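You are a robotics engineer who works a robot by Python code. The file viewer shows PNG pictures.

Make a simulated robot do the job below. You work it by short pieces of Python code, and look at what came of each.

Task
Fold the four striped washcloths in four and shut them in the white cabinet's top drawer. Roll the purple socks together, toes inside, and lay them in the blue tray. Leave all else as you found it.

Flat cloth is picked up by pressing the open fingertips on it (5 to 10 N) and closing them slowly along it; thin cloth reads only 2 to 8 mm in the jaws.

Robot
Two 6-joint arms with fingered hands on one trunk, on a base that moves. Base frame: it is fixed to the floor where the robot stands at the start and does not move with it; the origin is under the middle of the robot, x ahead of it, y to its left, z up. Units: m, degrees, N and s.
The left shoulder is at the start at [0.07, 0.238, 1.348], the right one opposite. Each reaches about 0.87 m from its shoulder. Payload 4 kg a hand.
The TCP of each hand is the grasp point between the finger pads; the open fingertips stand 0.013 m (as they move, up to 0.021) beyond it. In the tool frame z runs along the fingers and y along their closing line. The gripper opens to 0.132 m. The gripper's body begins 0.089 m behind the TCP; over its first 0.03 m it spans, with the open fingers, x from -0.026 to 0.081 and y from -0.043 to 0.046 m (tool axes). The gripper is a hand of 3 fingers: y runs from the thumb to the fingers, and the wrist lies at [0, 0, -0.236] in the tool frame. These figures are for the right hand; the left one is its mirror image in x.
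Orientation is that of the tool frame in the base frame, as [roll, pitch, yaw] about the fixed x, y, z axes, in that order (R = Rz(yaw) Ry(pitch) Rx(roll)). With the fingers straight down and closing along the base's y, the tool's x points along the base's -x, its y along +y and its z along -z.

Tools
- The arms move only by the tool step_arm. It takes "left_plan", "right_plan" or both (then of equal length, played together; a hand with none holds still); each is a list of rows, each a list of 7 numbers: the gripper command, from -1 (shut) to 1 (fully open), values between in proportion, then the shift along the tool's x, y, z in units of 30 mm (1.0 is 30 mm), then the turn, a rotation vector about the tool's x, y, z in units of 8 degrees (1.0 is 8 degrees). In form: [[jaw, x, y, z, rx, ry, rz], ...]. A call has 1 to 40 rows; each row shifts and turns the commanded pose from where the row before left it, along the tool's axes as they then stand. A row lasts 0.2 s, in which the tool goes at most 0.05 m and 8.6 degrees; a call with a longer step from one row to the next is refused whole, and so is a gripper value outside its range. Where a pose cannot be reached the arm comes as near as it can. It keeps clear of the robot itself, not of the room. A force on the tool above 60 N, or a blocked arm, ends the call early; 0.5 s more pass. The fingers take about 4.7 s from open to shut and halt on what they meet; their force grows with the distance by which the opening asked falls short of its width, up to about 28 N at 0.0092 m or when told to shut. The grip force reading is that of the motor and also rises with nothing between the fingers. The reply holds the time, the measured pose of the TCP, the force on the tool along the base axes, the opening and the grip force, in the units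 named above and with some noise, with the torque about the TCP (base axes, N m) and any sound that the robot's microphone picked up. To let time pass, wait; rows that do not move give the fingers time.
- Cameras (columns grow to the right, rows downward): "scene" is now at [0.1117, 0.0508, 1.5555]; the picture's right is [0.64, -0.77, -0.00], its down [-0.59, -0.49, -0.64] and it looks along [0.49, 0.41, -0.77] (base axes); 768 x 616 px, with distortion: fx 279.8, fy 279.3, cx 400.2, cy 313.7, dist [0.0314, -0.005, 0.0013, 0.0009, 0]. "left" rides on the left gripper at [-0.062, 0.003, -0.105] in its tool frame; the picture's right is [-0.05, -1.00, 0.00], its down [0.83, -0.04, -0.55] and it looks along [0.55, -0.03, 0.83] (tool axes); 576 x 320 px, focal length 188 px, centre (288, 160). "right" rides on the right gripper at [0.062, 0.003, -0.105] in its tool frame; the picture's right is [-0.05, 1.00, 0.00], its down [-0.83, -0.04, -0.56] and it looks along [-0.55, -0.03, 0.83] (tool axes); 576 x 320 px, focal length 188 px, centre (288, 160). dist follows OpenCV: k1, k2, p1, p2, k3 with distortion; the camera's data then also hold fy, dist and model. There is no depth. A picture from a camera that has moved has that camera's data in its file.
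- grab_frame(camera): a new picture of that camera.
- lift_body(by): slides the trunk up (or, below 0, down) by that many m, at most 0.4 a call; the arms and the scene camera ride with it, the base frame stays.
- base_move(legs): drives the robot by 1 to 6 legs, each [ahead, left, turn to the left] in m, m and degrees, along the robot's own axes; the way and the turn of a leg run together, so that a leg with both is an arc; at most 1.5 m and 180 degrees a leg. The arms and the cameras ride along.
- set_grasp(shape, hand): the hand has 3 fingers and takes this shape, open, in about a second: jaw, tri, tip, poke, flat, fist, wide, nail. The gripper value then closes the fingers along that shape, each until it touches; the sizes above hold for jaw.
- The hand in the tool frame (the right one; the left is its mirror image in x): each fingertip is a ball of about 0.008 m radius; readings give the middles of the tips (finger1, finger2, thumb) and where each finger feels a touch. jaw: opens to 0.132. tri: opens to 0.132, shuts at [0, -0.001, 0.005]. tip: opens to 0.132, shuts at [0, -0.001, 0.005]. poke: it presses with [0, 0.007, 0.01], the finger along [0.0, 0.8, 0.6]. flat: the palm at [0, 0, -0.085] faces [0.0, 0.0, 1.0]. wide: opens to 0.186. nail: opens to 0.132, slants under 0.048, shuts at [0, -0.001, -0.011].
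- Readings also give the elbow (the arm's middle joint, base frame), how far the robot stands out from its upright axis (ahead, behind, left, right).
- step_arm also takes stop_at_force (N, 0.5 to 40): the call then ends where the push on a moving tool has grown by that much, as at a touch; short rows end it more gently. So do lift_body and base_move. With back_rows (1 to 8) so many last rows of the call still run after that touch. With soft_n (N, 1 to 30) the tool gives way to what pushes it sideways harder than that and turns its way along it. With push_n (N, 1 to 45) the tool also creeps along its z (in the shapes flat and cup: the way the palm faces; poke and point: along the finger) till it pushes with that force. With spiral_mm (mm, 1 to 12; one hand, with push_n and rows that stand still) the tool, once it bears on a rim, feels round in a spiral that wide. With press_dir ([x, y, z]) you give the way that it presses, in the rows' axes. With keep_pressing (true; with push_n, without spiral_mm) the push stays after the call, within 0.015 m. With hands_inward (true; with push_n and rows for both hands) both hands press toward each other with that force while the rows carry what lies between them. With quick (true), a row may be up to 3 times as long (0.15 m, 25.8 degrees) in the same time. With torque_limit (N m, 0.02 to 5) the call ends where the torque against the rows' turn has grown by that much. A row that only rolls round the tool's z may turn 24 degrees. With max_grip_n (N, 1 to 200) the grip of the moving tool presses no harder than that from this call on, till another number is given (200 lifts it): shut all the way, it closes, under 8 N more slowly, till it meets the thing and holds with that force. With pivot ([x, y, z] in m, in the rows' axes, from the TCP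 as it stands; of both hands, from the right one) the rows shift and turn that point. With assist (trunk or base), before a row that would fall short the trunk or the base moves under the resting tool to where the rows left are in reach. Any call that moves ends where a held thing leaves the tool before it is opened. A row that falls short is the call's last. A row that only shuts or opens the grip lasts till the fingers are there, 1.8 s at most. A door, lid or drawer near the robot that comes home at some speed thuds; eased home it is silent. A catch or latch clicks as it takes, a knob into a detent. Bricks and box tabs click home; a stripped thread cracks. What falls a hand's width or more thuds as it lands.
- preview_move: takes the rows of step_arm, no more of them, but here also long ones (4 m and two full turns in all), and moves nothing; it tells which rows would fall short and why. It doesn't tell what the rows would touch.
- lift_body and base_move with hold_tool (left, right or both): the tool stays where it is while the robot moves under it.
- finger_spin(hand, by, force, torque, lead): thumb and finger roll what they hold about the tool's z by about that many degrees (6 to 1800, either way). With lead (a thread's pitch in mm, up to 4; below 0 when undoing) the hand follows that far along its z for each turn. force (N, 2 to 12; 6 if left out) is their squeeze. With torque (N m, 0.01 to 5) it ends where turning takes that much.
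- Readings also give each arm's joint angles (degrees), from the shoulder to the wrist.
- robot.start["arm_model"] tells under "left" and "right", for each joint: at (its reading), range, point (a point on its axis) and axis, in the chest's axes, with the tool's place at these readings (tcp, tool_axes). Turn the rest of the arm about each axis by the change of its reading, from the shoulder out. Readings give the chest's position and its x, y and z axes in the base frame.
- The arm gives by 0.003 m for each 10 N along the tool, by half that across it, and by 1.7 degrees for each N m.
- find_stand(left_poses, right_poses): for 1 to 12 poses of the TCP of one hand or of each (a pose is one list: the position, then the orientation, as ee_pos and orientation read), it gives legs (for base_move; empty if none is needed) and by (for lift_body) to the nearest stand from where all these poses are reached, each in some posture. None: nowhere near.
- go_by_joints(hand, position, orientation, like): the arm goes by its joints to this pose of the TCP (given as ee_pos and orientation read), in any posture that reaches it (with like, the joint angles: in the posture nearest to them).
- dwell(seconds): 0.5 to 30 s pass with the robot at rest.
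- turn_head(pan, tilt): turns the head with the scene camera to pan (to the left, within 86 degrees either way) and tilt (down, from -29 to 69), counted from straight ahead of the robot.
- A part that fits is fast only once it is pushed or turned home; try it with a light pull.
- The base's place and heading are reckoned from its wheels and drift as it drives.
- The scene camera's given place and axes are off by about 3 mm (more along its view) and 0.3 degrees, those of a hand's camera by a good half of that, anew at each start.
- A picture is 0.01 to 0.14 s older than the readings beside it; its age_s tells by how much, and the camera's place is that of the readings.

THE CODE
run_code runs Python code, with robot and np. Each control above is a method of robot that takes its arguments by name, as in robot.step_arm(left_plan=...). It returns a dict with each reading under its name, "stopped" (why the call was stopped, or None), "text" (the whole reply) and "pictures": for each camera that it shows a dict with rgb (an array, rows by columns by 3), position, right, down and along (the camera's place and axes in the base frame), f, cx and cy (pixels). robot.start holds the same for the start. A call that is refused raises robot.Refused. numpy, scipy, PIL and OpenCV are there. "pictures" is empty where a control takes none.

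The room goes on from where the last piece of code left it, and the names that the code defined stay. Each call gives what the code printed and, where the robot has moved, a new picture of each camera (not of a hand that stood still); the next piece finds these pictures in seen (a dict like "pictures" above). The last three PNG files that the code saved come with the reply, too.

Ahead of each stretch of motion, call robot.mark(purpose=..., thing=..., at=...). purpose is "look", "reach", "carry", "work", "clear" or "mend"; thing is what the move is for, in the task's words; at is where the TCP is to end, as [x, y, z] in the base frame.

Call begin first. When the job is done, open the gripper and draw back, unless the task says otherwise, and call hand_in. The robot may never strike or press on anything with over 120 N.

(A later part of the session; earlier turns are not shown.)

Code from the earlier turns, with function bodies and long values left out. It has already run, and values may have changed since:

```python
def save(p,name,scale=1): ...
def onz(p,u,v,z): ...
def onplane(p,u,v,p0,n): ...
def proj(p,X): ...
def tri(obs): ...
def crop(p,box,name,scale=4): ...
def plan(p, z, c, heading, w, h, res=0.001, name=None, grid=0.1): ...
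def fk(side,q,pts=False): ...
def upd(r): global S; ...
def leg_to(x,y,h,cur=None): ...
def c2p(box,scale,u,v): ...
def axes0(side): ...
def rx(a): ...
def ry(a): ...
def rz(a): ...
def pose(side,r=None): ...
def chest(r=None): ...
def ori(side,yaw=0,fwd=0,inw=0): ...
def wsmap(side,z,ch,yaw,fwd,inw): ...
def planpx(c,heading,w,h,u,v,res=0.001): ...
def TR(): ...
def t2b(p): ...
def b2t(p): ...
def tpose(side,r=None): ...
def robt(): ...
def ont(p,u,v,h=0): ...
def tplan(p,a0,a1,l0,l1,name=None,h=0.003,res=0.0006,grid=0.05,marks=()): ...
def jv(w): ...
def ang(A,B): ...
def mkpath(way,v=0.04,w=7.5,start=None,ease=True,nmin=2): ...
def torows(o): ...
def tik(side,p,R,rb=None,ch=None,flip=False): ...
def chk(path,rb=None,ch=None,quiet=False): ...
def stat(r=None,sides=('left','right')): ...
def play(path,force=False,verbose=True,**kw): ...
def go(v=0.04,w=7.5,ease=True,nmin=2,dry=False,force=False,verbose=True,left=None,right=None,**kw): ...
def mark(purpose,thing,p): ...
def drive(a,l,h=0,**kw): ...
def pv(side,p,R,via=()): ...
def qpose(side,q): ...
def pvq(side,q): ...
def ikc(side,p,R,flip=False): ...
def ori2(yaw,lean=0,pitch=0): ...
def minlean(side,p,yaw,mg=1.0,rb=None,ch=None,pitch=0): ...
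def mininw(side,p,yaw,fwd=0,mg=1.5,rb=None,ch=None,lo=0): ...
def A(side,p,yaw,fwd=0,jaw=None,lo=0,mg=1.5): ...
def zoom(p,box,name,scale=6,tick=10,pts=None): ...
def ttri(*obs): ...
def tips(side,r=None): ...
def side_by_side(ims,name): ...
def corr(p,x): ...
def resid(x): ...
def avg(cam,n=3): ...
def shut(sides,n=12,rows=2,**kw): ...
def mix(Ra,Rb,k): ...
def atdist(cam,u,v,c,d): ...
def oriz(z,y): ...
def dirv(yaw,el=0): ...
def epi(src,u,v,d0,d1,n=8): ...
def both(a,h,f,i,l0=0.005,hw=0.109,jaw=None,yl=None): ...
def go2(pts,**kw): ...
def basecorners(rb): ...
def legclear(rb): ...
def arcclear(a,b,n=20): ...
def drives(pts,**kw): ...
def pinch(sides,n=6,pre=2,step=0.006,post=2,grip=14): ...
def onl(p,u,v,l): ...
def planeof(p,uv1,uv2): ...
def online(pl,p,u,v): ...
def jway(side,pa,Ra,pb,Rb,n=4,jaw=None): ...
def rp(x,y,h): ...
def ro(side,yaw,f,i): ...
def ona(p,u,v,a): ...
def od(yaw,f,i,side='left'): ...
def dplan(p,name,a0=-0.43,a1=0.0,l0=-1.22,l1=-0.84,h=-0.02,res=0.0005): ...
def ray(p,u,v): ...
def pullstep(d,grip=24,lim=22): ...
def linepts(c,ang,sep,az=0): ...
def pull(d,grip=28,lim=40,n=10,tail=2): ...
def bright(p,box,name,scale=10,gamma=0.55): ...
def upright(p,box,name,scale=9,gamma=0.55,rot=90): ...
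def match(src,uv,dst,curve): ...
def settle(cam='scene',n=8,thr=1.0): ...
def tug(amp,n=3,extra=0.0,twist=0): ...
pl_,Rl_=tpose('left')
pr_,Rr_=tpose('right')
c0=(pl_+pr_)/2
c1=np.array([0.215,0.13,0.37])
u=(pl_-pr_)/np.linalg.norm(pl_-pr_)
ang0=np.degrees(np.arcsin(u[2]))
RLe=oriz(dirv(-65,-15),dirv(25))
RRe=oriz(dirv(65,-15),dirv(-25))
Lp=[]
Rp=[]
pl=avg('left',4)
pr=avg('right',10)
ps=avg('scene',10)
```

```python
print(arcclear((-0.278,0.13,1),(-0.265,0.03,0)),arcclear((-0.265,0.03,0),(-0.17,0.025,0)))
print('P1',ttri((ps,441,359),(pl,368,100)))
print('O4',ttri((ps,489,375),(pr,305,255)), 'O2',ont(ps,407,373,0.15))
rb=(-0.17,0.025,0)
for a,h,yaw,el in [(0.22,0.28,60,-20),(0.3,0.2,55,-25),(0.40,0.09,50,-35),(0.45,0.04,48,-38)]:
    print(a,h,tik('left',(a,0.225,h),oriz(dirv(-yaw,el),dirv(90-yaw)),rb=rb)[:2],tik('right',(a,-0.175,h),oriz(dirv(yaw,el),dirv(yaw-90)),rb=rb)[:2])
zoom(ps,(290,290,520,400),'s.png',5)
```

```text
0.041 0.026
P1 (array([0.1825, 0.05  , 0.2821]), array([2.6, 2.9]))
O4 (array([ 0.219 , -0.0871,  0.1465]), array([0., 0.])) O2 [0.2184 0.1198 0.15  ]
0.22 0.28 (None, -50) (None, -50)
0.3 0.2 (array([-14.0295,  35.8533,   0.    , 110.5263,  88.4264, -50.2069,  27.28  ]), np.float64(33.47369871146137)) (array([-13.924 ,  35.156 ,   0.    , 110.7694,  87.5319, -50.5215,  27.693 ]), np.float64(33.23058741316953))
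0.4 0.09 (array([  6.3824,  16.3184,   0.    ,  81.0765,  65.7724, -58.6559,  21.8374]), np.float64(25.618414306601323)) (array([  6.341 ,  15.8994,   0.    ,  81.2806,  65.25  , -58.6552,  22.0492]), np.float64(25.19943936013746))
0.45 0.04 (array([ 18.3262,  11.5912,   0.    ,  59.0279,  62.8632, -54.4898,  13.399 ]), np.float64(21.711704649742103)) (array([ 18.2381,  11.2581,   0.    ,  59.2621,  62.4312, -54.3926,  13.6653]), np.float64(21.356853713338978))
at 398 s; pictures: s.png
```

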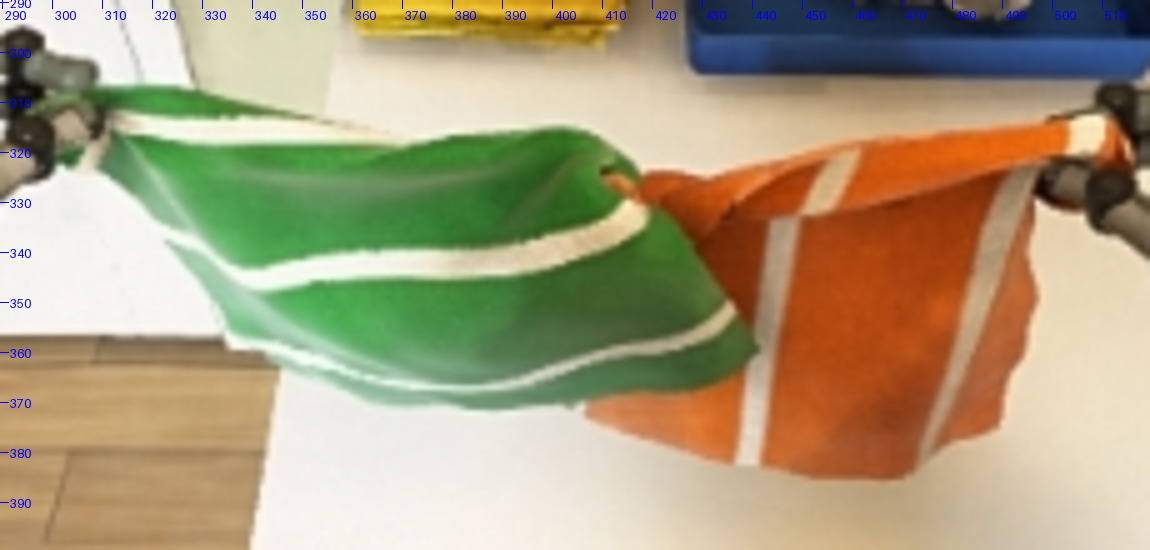

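```python
print(arcclear((-0.278,0.13,1),(-0.26,0.04,0)),arcclear((-0.26,0.04,0),(-0.205,0.015,0)))
mark('carry','green and orange striped washcloths',(0.29,0.22,0.37))
drives([(-0.26,0.04,0),(-0.205,0.015,0)])
print(robt(),tpose('left')[0],tpose('right')[0])
def pair(a,h,yaw,el,hw=0.2,l0=0.015):
    return ((a,l0+hw,h),oriz(dirv(-yaw,el),dirv(90-yaw)),None),((a,l0-hw,h),oriz(dirv(yaw,el),dirv(yaw-90)),None)
pts=[pair(0.252,0.29,62,-20),pair(0.262,0.228,60,-22),pair(0.33,0.175,55,-27),pair(0.395,0.11,50,-35),pair(0.44,0.042,48,-38,hw=0.205)]
go(left=[p[0] for p in pts],right=[p[1] for p in pts],v=0.025,dry=True)
```

```text
0.038 0.04
robot at [-0.2043  0.0181  0.1   ] None
[-0.2043  0.0181  0.1   ] [0.298  0.203  0.3764] [ 0.2856 -0.1943  0.3576]
left rows 19 min margin 22.5 at row 18 [ 22.  11.   0.  55.  63. -55.  12.] end q [ 24.  11.   0.  51.  63. -54.  10.] max joint step 8 min elbow h 0.27
right rows 19 min margin 23.0 at row 18 [ 22.  12.   0.  55.  64. -55.  12.] end q [ 24.  11.   0.  51.  64. -54.  10.] max joint step 8 min elbow h 0.27
at 400 s; pictures: scene, right, left
```

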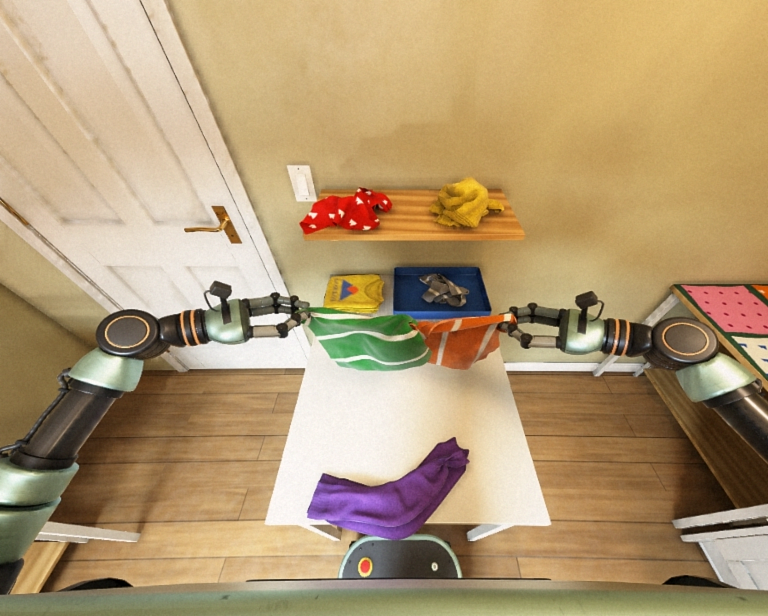

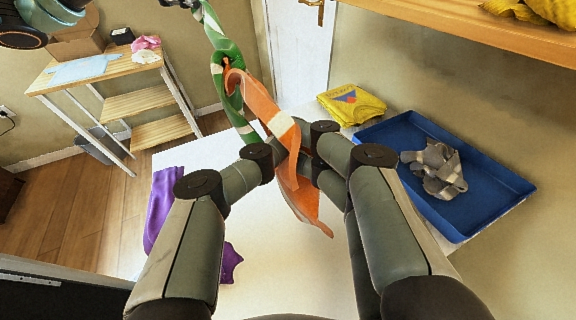

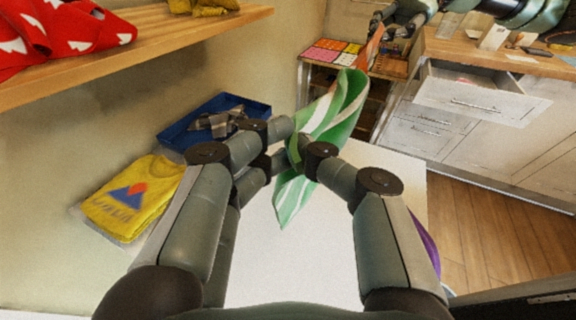

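```python
settle()
mark('carry','green and orange striped washcloths',pts[-1][0][0])
go(left=[p[0] for p in pts],right=[p[1] for p in pts],v=0.022)
ps=avg('scene',4); pl=avg('left',4); pr=avg('right',4)
tplan(ps,0.1,0.6,-0.33,0.33,'s.png',res=0.0006)
zoom(pl,(150,0,500,260),'l.png',3)
zoom(pr,(80,0,430,260),'r.png',3)
```

```text
diff 422; diff 444; diff 183; diff 11; left rows 22 min margin 22.5 at row 21 [ 23.  11.   0.  54.  63. -55.  12.] end q [ 24.  11.   0.  51.  63. -54.  10.] max joint step 7 min elbow h 0.27
right rows 22 min margin 23.0 at row 21 [ 23.  12.   0.  54.  64. -55.  12.] end q [ 24.  11.   0.  51.  64. -54.  10.] max joint step 7 min elbow h 0.27
left err mm [-0.9  1.3  0.5] deg 0.2
right err mm [-1.9  1.5  1.3] deg 0.1
left p [0.4391 0.2213 0.0425] F [1.5 0.9 0.8] w 0.0 grip 22.1 tip h [0.0396 0.0214 0.0312]
right p [ 0.4381 -0.1885  0.0433] F [ 0.1  0.1 -1.3] w 0.0 grip 21.3 tip h [0.0415 0.0228 0.0323]
t 411.7 chest 1.345 stopped None ["left joints allow a turn about the tool's z of: [180.0, -160.0]", "right joints allow a turn about the tool's z of: [160.0, -180.0]"]
at 412 s; pictures: scene, right, left, s.png, l.png, r.png
```

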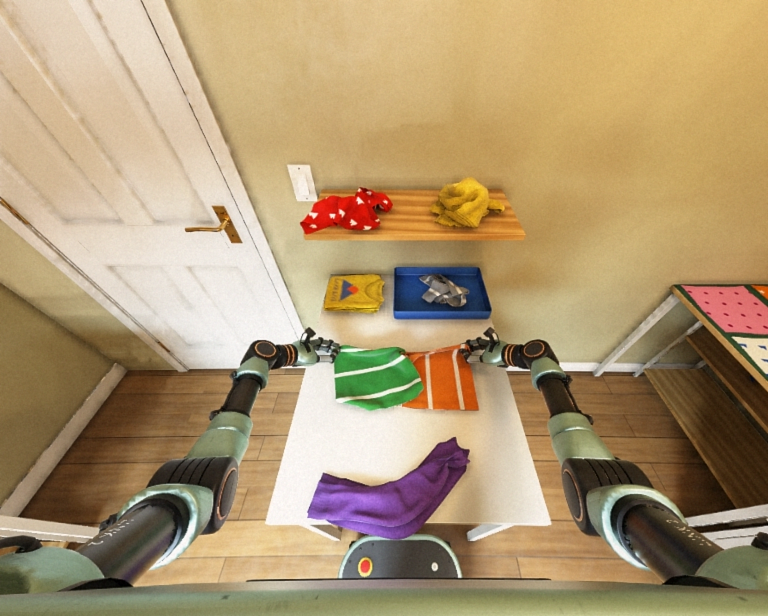

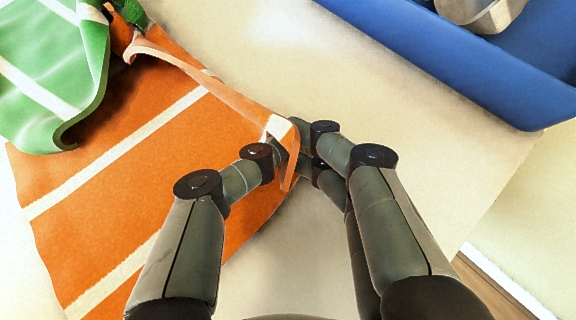

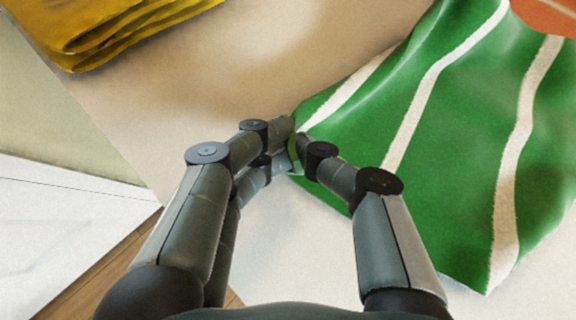

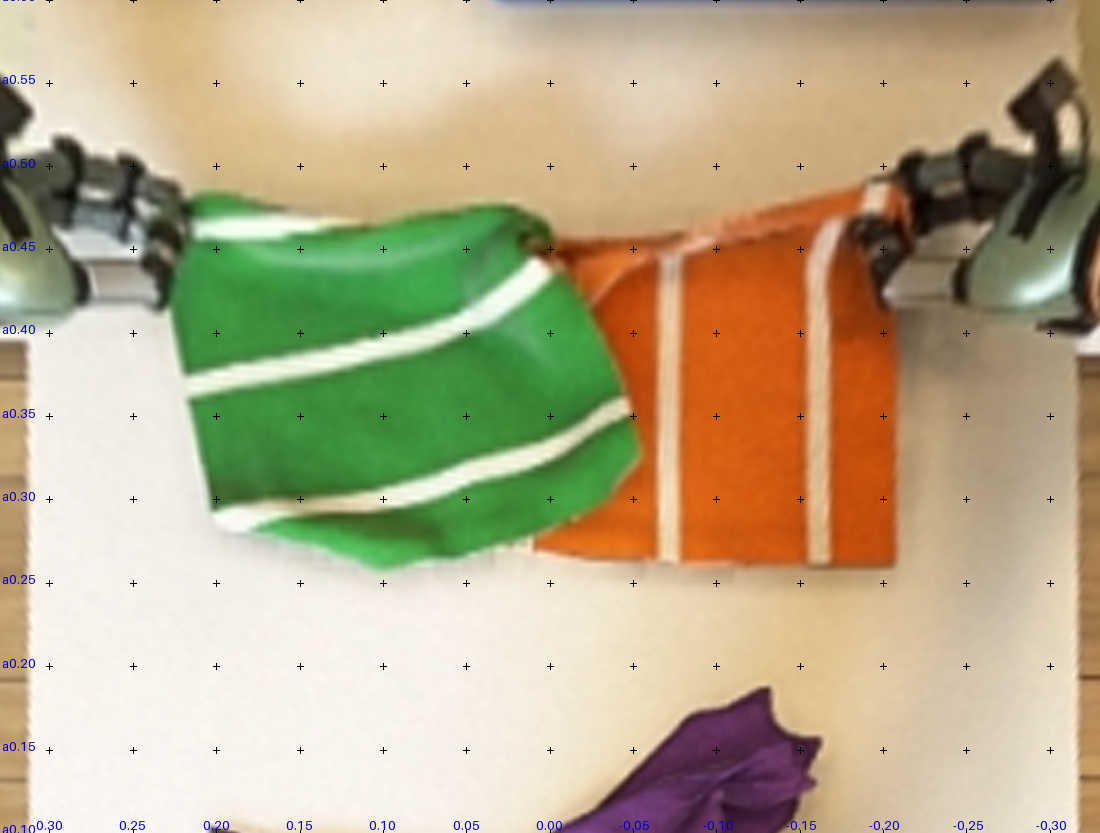

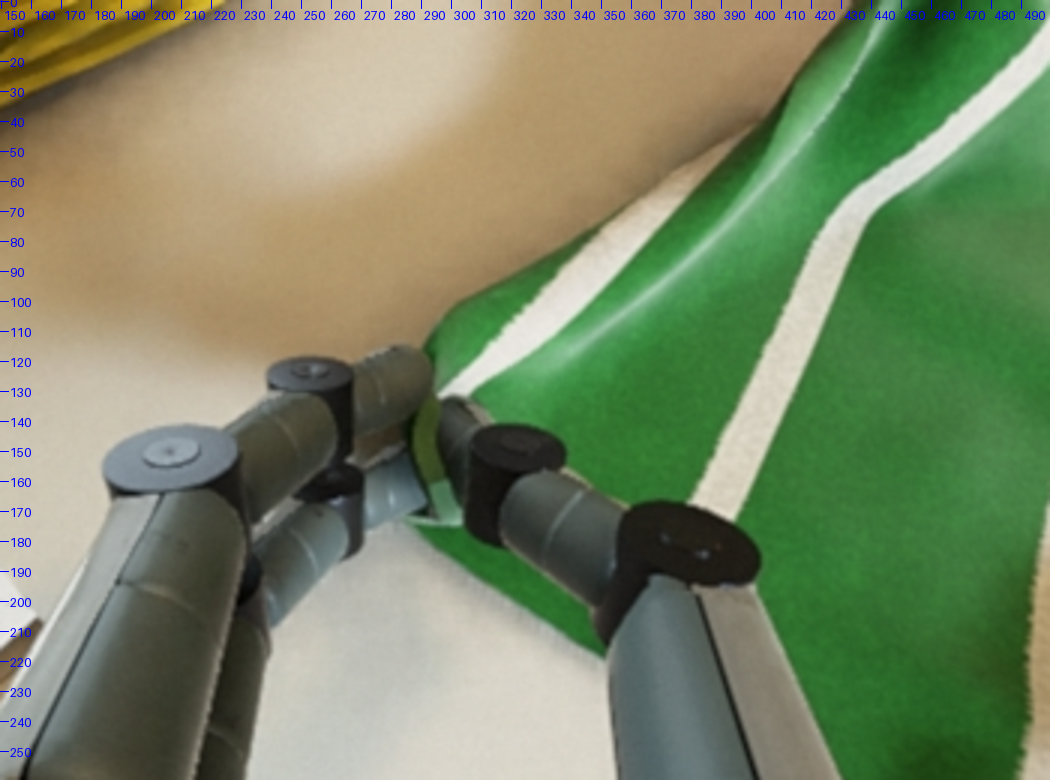

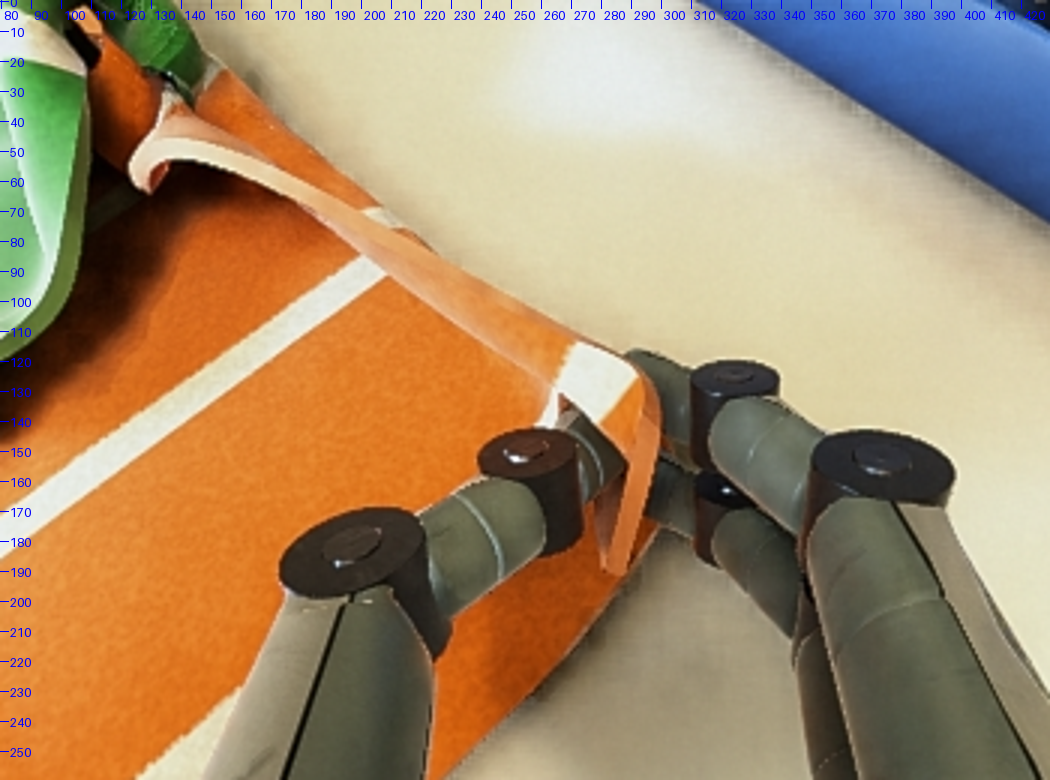

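```python
pr=avg('right',8); ps=avg('scene',8)
upright(pr,(70,0,190,100),'r.png',scale=9,gamma=0.6,rot=0)
zoom(ps,(385,338,445,385),'s.png',16,5)
print('X2',ttri((ps,406.5,354.5),(pr,108,4)))
print('O1',ttri((ps,415.5,364.5),(pr,130,64)))
```

```text
X2 (array([ 0.414 , -0.0038,  0.0581]), array([1.5, 6.3]))
O1 (array([ 0.3942, -0.0312,  0.0319]), array([1.3, 4.9]))
at 412 s; pictures: r.png, s.png
```

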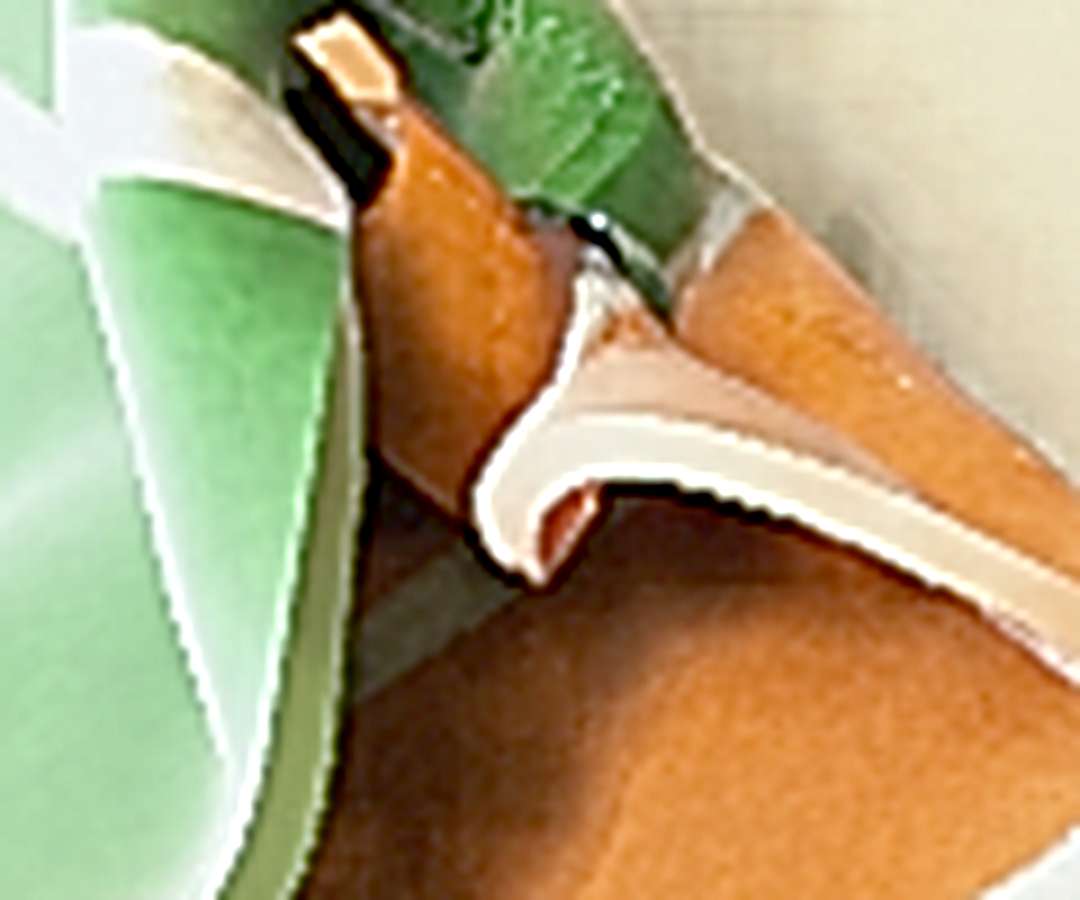

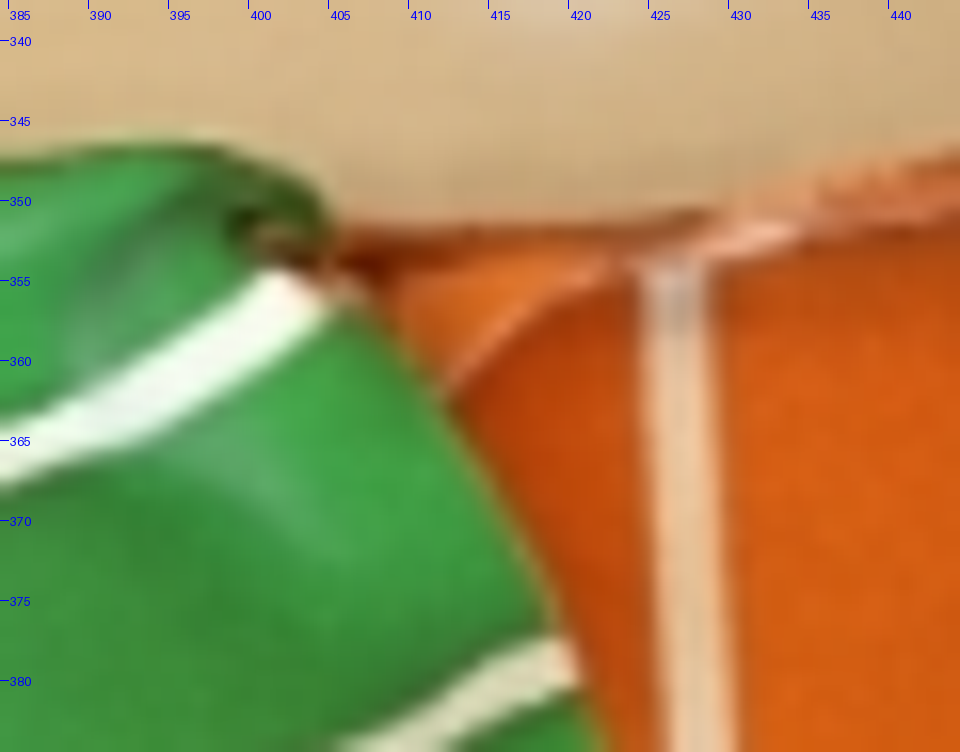

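```python
print(match(pr,(145,47),ps,[(412,362),(416,358),(420,355.5),(425,354),(432,352)]))
p,R=tpose('right')
RR5=oriz(dirv(75,-48),dirv(-15))
G=np.array([0.42,-0.04,0.035]); pre=G-RR5[:,2]*0.055
pts=[(p-R[:,2]*0.02+np.array([0,0,0.012]),R,0.03),((0.425,-0.17,0.095),mix(R,RR5,0.5),0.036),(pre,RR5,0.04)]
print(tik('right',G,RR5)[:2])
go(right=pts,v=0.02,dry=True)
mark('mend','orange striped washcloth',G)
go(right=[(p,R,0.018)],v=0.02,nmin=3,verbose=False)
go(right=pts,v=0.02)
ps=avg('scene',4); pr=avg('right',8)
tplan(ps,0.2,0.55,-0.3,0.3,'s.png',res=0.0006)
upright(pr,(160,20,400,220),'r.png',scale=5,gamma=0.7,rot=0)
```

```text
(array([ 0.4146, -0.0461,  0.0474]), array([2.6, 0.6]), array([420. , 355.5]))
(array([ 39.3357,  -2.5906,   0.    ,  31.8892,  42.8401, -64.6328,  -0.2659]), np.float64(11.889205556086342))
right rows 14 min margin 14.4 at row 14 [ 32.   1.   0.  52.  43. -76.   7.] end q [ 32.   1.   0.  52.  43. -76.   7.] max joint step 7 min elbow h 0.29
right rows 11 min margin 14.4 at row 11 [ 32.   1.   0.  52.  43. -76.   7.] end q [ 32.   1.   0.  52.  43. -76.   7.] max joint step 7 min elbow h 0.29
right err mm [ 0.  -0.   0.1] deg 0.3
right p [ 0.4105 -0.0756  0.076 ] F [ 0.1 -0.6 -0.5] w 0.0386 grip 0.1 tip h [0.0722 0.0567 0.0639]
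t 416.3 chest 1.345 stopped None ["right joints allow a turn about the tool's z of: [160.0, -180.0]"]
at 416 s; pictures: scene, right, s.png, r.png
```

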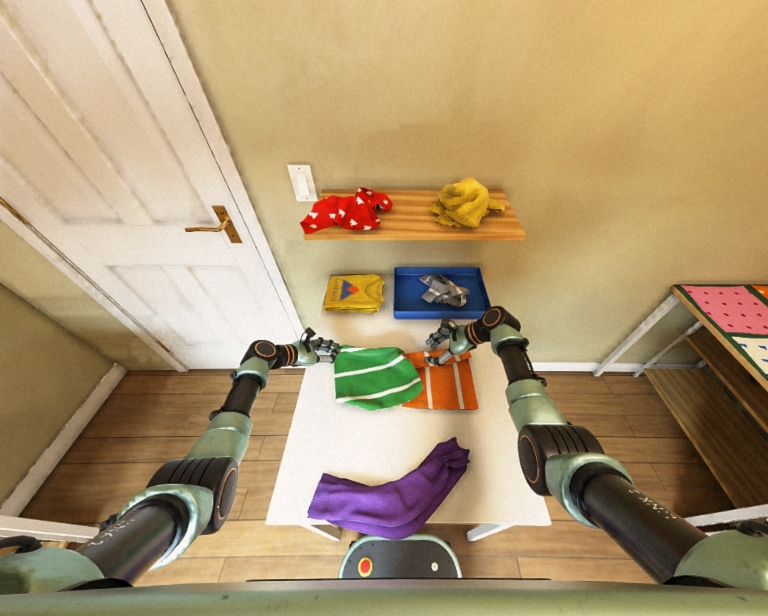

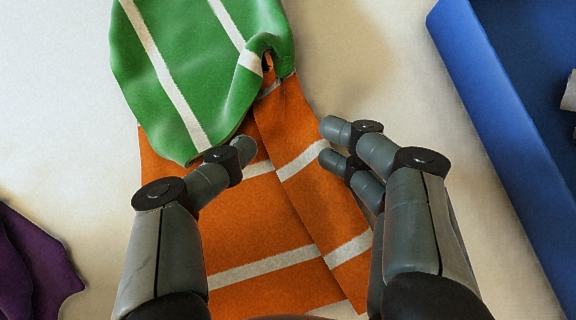

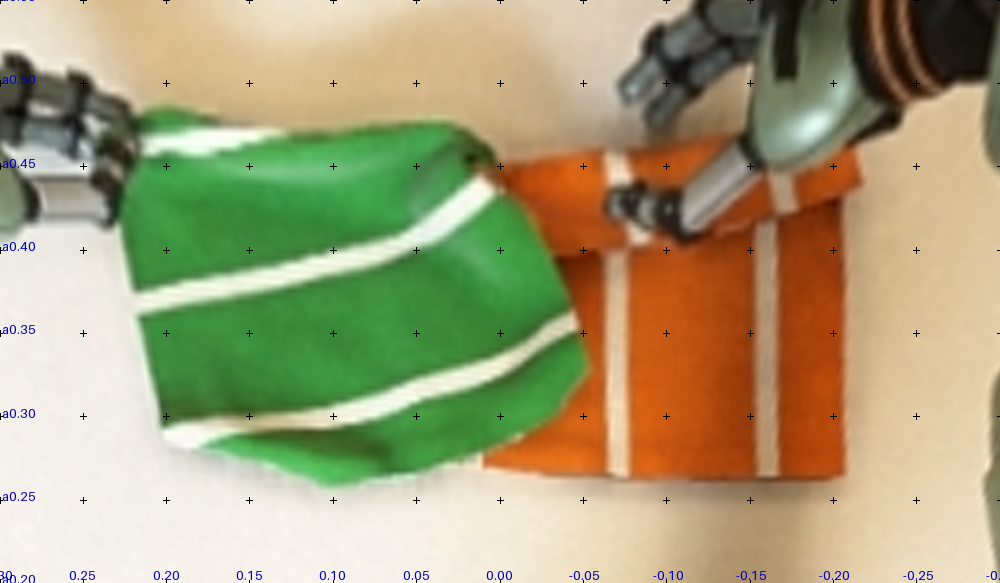

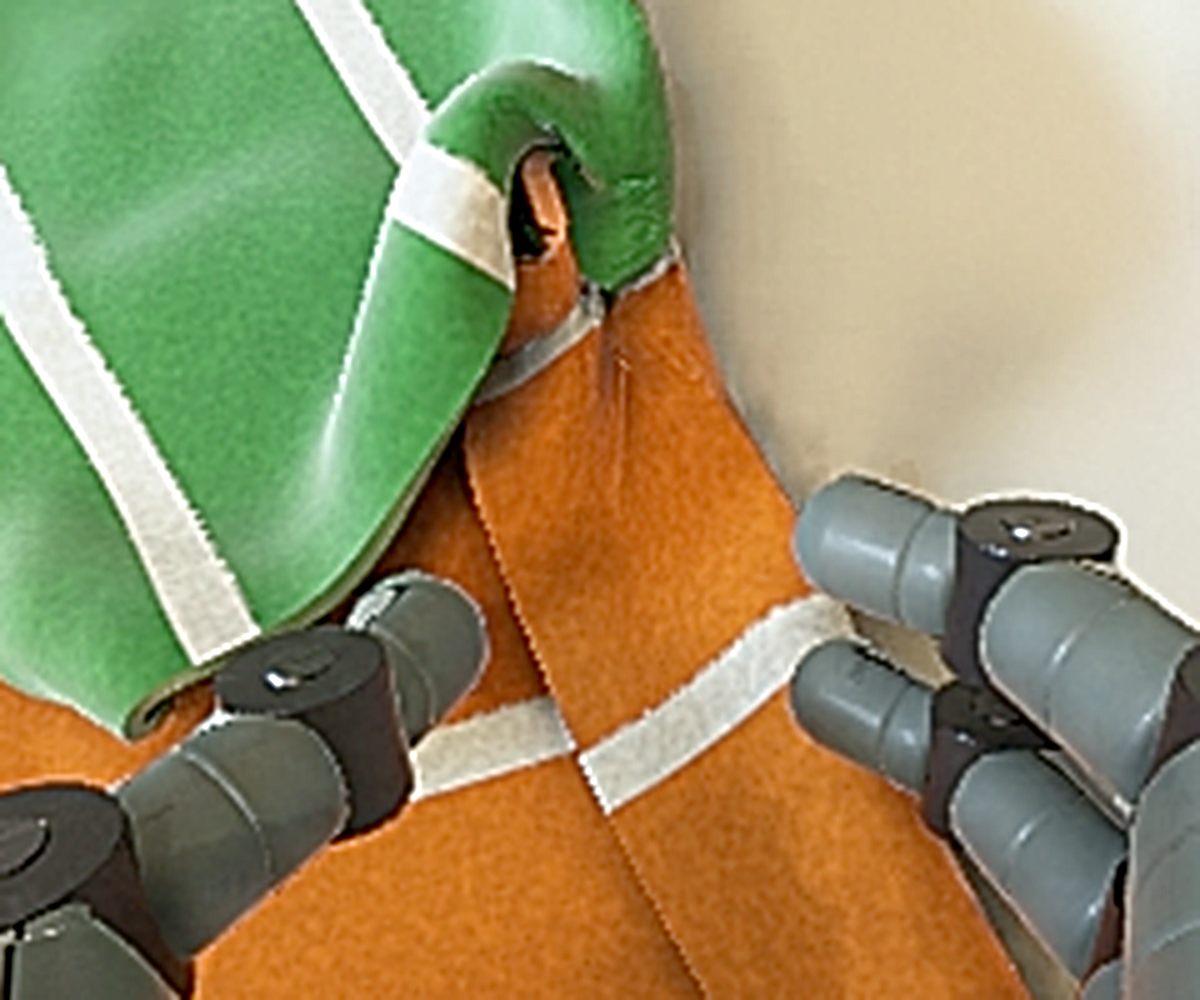

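```python
ps=avg('scene',8)
zoom(ps,(395,340,455,390),'s.png',16,5)
for uv in [(253,103),(262,135),(276,172)]:
    print(uv,match(pr,uv,ps,[(412,368),(417,367.5),(422,367),(428,366.5)]))
print('base stripe end',ont(pr,275,169,0.005), 'green edge', match(pr,(244,115),ps,[(410,359),(415,369),(419,377)]))
print('X1',match(pr,(280,79),ps,[(403,353),(408,354),(412,355)]))
```

```text
(253, 103) (array([ 0.3879, -0.0162,  0.0247]), array([8.1, 2.5]), array([412., 368.]))
(262, 135) (array([ 0.391 , -0.0388,  0.0125]), array([0.1, 0. ]), array([417.25 , 367.475]))
(276, 172) (array([ 0.3947, -0.0757,  0.0104]), array([3.2, 1. ]), array([428. , 366.5]))
base stripe end [ 0.3933 -0.0749  0.005 ] green edge (array([ 0.3827, -0.0248,  0.038 ]), array([0.2, 0.1]), array([413.25, 365.5 ]))
X1 (array([ 0.4226, -0.0041,  0.0421]), array([0.1, 0. ]), array([406.25, 353.65]))
at 416 s; pictures: s.png
```

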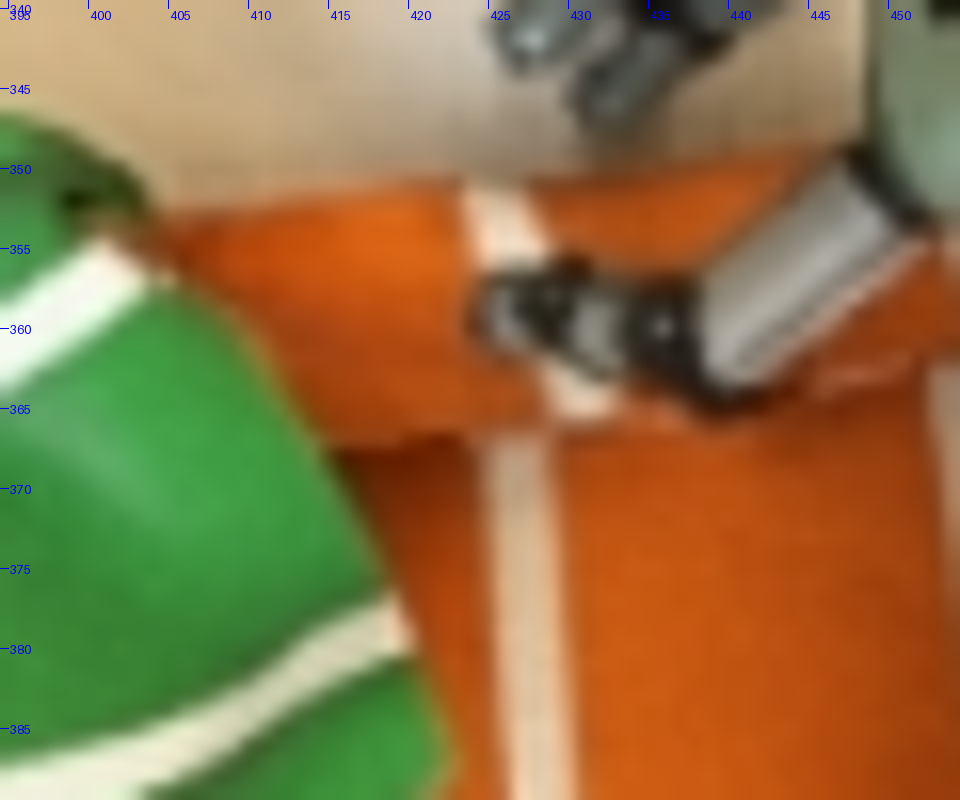

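```python
zoom(ps,(430,335,490,385),'s.png',16,5)
zoom(pr,(240,120,400,320),'r.png',5)
```

```text
at 416 s; pictures: s.png, r.png
```

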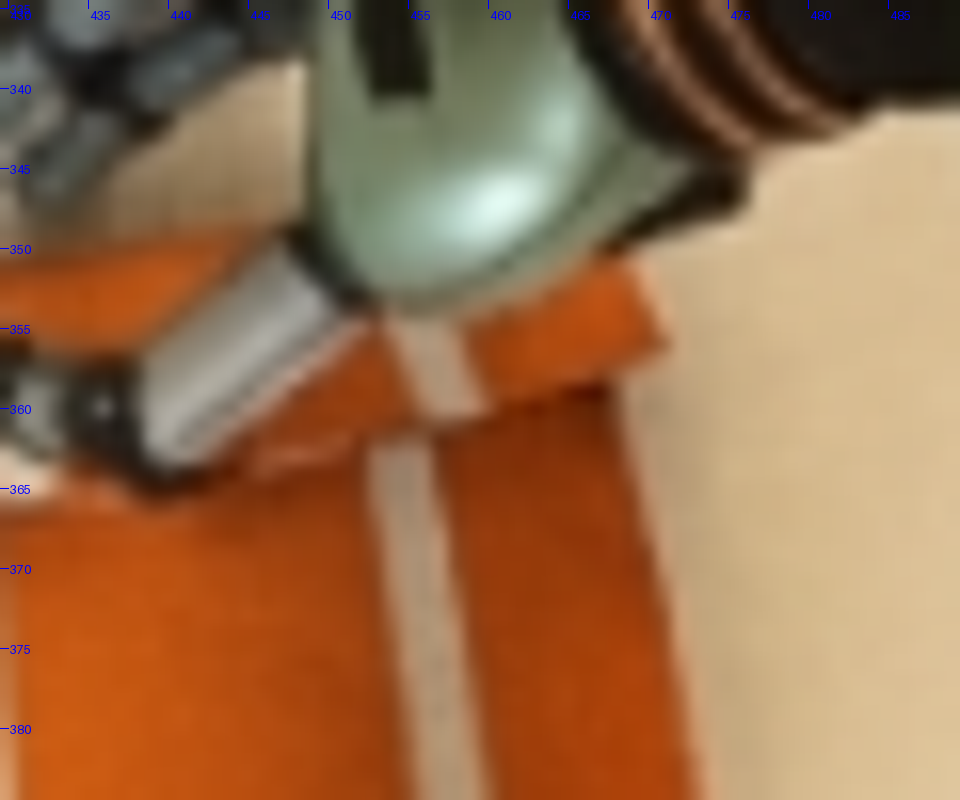

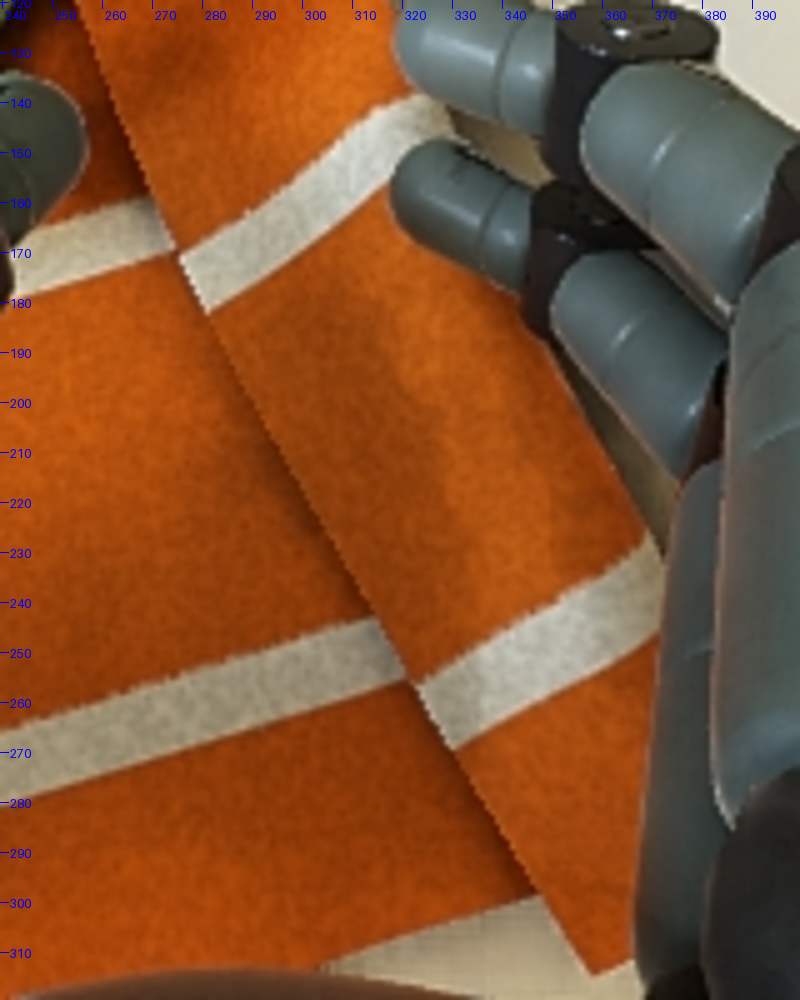

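```python
print('O5',ttri((ps,471.5,356.3),(pr,358.5,314)))
print('s3',ttri((ps,458,360.5),(pr,326.5,262.5)))
print('s2',ttri((ps,431,365.3),(pr,278.5,176.5)))
RR6=ori2(45,0,42); print(RR6)
print(tik('right',(0.425,-0.03,0.03),RR6)[:2],tik('right',(0.43,-0.18,0.03),RR6)[:2])
```

```text
O5 (array([ 0.4265, -0.2121,  0.0228]), array([0. , 0.3]))
s3 (array([ 0.4143, -0.1689,  0.0174]), array([0.2, 0.8]))
s2 (array([ 0.3957, -0.083 ,  0.0172]), array([0.4, 1.5]))
[[-0.7071  0.5255  0.4731]
 [ 0.7071  0.5255  0.4731]
 [ 0.      0.6691 -0.7431]]
(array([ 21.4927,  -8.8602,   0.    ,  59.004 ,  25.2119, -51.5149, -54.6446]), np.float64(2.041364524453778)) (array([ 22.4638,   8.0243,   0.    ,  57.7491,  45.0014, -56.3801, -63.7659]), np.float64(19.165352495162793))
at 416 s; pictures: none, as the robot has not moved
```

```python
def tcp_from_thumb(t,R,w): return np.array(t)-R@np.array([0,-(w/2+0.0085),0.0045])
w=0.032
T=[(0.395,-0.20,0.075),(0.408,-0.243,0.03),(0.424,-0.232,0.0118),(0.437,-0.212,0.0135),(0.43,-0.17,0.0165),(0.411,-0.095,0.018),(0.40,-0.048,0.02)]
p,R=tpose('right')
pts=[(tcp_from_thumb(t,RR6,w),RR6,w) for t in T]
pts[0]=(pts[0][0],mix(R,RR6,0.7),w)
go(right=pts,v=0.015,dry=True)
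mark('reach','orange striped washcloth',pts[-1][0])
go(right=pts[:3],v=0.025,verbose=False)
print(tips('right'))
go(right=pts[3:],v=0.013)
ps=avg('scene',4); pr=avg('right',6)
tplan(ps,0.2,0.55,-0.3,0.3,'s.png',res=0.0006)
upright(pr,(160,20,400,260),'r.png',scale=4,gamma=0.7,rot=0)
```

```text
right rows 29 min margin 1.3 at row 29 [ 18.  -9.   0.  66.  24. -55. -53.] end q [ 18.  -9.   0.  66.  24. -55. -53.] max joint step 7 min elbow h 0.28
[[ 0.4408 -0.198   0.0435]
 [ 0.4571 -0.215   0.0439]
 [ 0.4227 -0.2327  0.012 ]]
right rows 17 min margin 1.3 at row 17 [ 18.  -9.   0.  66.  24. -55. -53.] end q [ 18.  -9.   0.  66.  24. -55. -53.] max joint step 2 min elbow h 0.28
right err mm [ 0.8 -0.2  0.1] deg 0.1
right p [ 0.4115 -0.0375  0.0398] F [-0.1 -0.8 -0.8] w 0.0314 grip 0.0 tip h [0.0441 0.0445 0.0126]
t 423.9 chest 1.345 stopped None ["right joints allow a turn about the tool's z of: [220.0, -120.0]"]
at 424 s; pictures: scene, right, s.png, r.png
```

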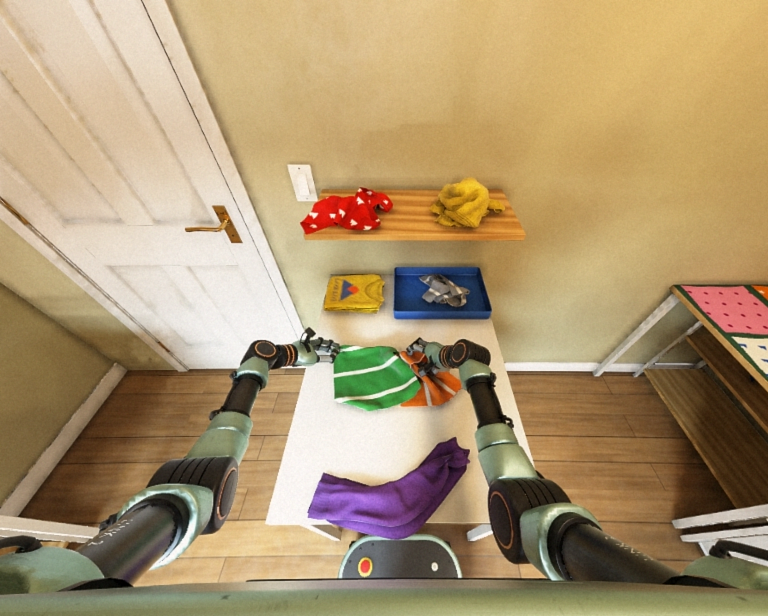

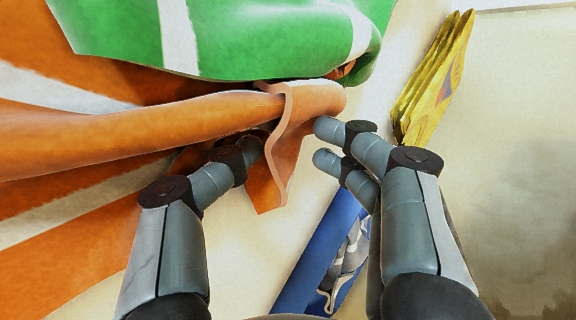

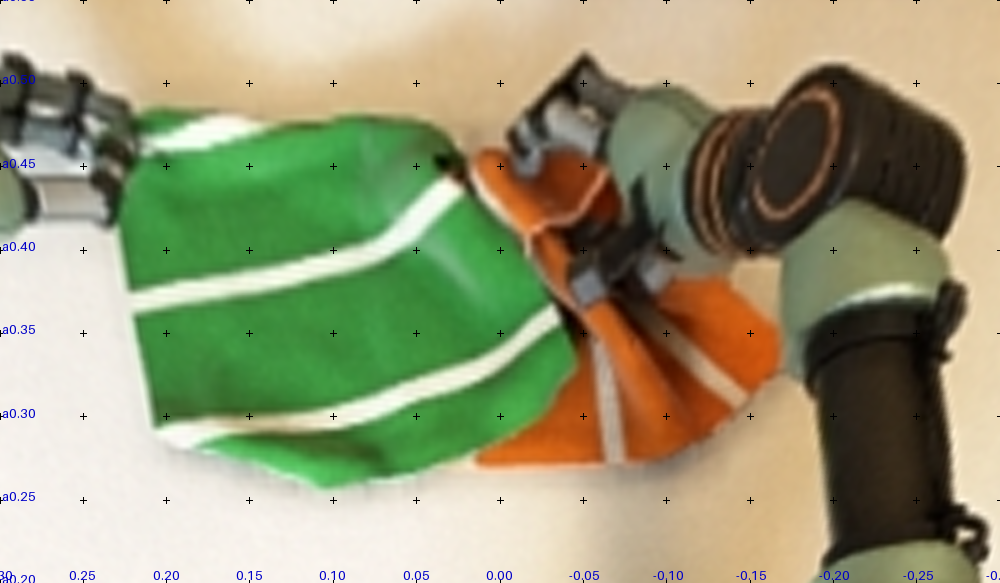

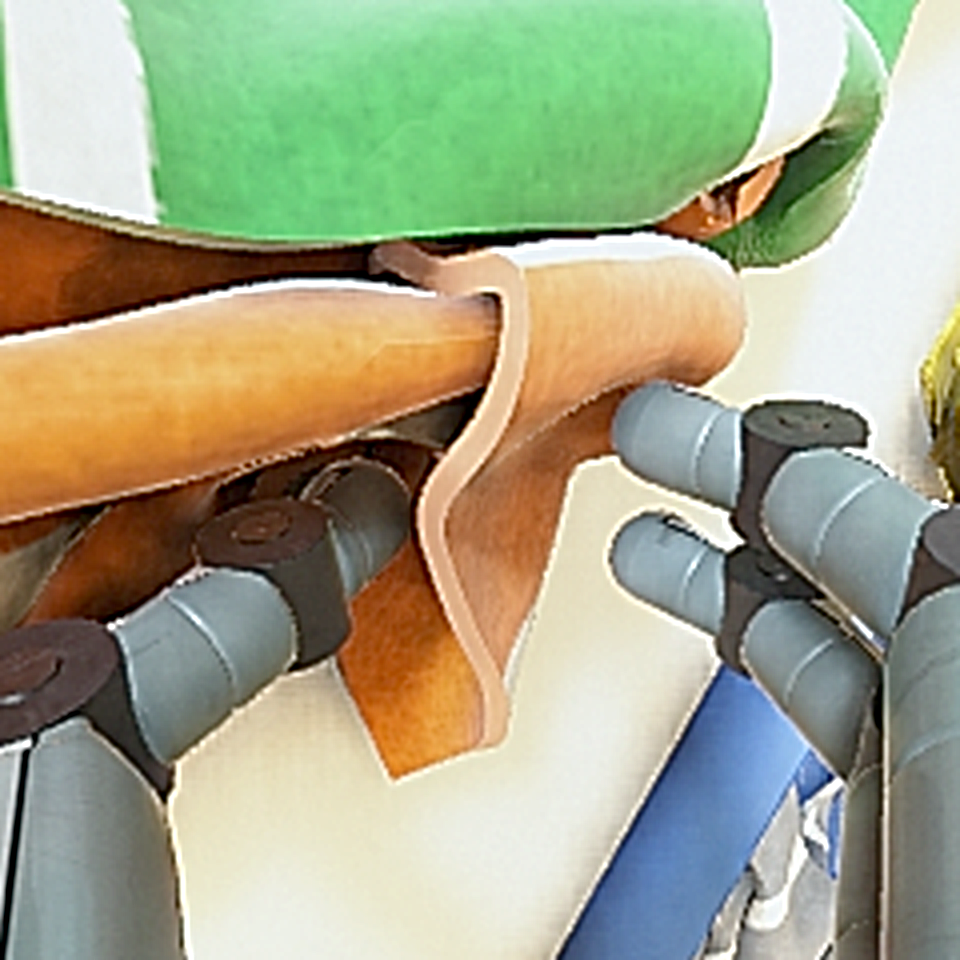

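```python
zoom(ps,(390,335,450,385),'s.png',16,5)
p,R=tpose('right')
for uv in [(283,203),(268,148),(289,92)]:
    X=match(pr,uv,ps,[(404,362),(407,363),(411,362),(416,360.5),(420,358),(423,355)]); print(uv,X,(X[0]-p)@R)
print('P1',ont(ps,419,383,0.03))
```

```text
(283, 203) (array([ 0.398 , -0.0576,  0.0688]), array([9.3, 1.6]), array([423., 355.])) [-0.0047  0.0017 -0.0375]
(268, 148) (array([ 0.42  , -0.0421,  0.0144]), array([0.2, 0.1]), array([418.  , 359.25])) [-0.0092 -0.0149  0.0208]
(289, 92) (array([ 0.3936, -0.0066,  0.0346]), array([0.1, 0. ]), array([407.2 , 362.95])) [0.0345 0.0033 0.0099]
P1 [ 0.3285 -0.0402  0.03  ]
at 424 s; pictures: s.png
```

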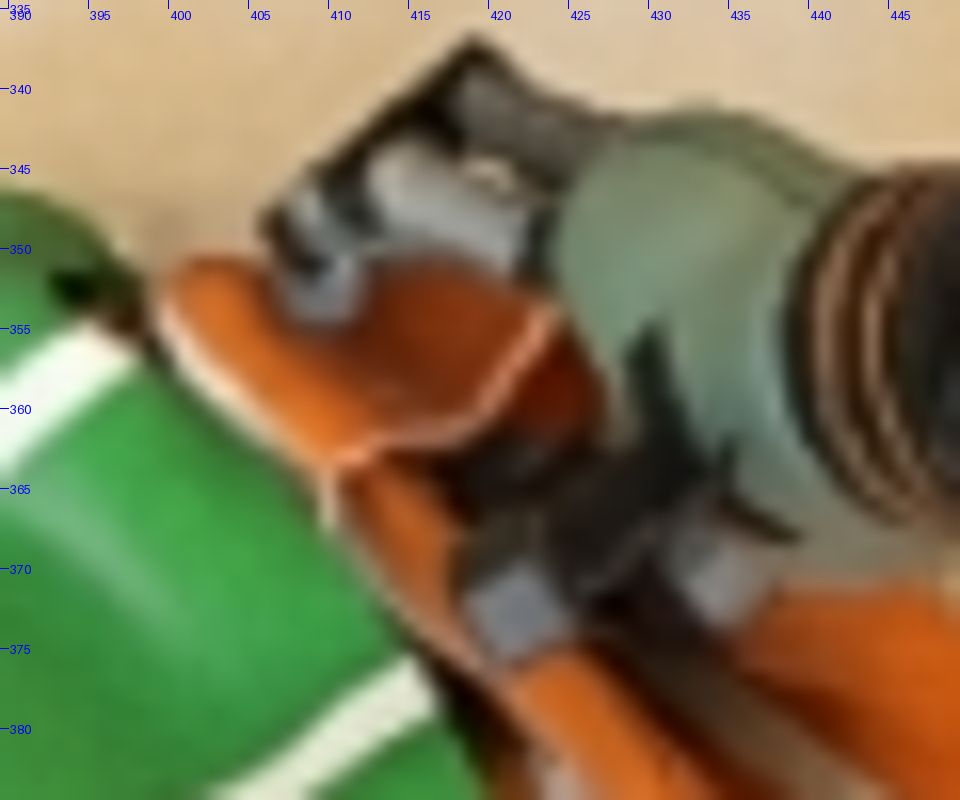

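```python
pl=avg('left',5)
zoom(pl,(400,0,576,140),'l.png',5)
for uv in [(259,214),(283,203),(268,148),(289,92)]:
    o,d=ray(pr,*uv)
    print(uv,[ (round(s,3), proj(ps,o+d*s)[0].round(1).tolist(), b2t(o+d*s).round(3).tolist()) for s in (0.10,0.12,0.14,0.16)])
```

```text
(259, 214) [(0.1, [429.5, 358.6], [0.392, -0.073, 0.061]), (0.12, [431.0, 356.6], [0.407, -0.079, 0.049]), (0.14, [432.4, 354.8], [0.422, -0.086, 0.037]), (0.16, [433.7, 353.0], [0.436, -0.092, 0.025])]
(283, 203) [(0.1, [426.1, 355.7], [0.4, -0.063, 0.066]), (0.12, [426.9, 353.3], [0.416, -0.067, 0.055]), (0.14, [427.7, 351.0], [0.432, -0.072, 0.044]), (0.16, [428.5, 348.8], [0.448, -0.076, 0.033])]
(268, 148) [(0.1, [418.9, 362.2], [0.388, -0.042, 0.049]), (0.12, [418.6, 360.9], [0.402, -0.042, 0.034]), (0.14, [418.2, 359.6], [0.415, -0.042, 0.019]), (0.16, [417.9, 358.5], [0.429, -0.042, 0.005])]
(289, 92) [(0.1, [409.2, 363.9], [0.382, -0.012, 0.049]), (0.12, [407.1, 362.9], [0.394, -0.006, 0.034]), (0.14, [405.2, 361.9], [0.407, -0.001, 0.02]), (0.16, [403.3, 361.0], [0.419, 0.005, 0.005])]
at 424 s; pictures: l.png
```

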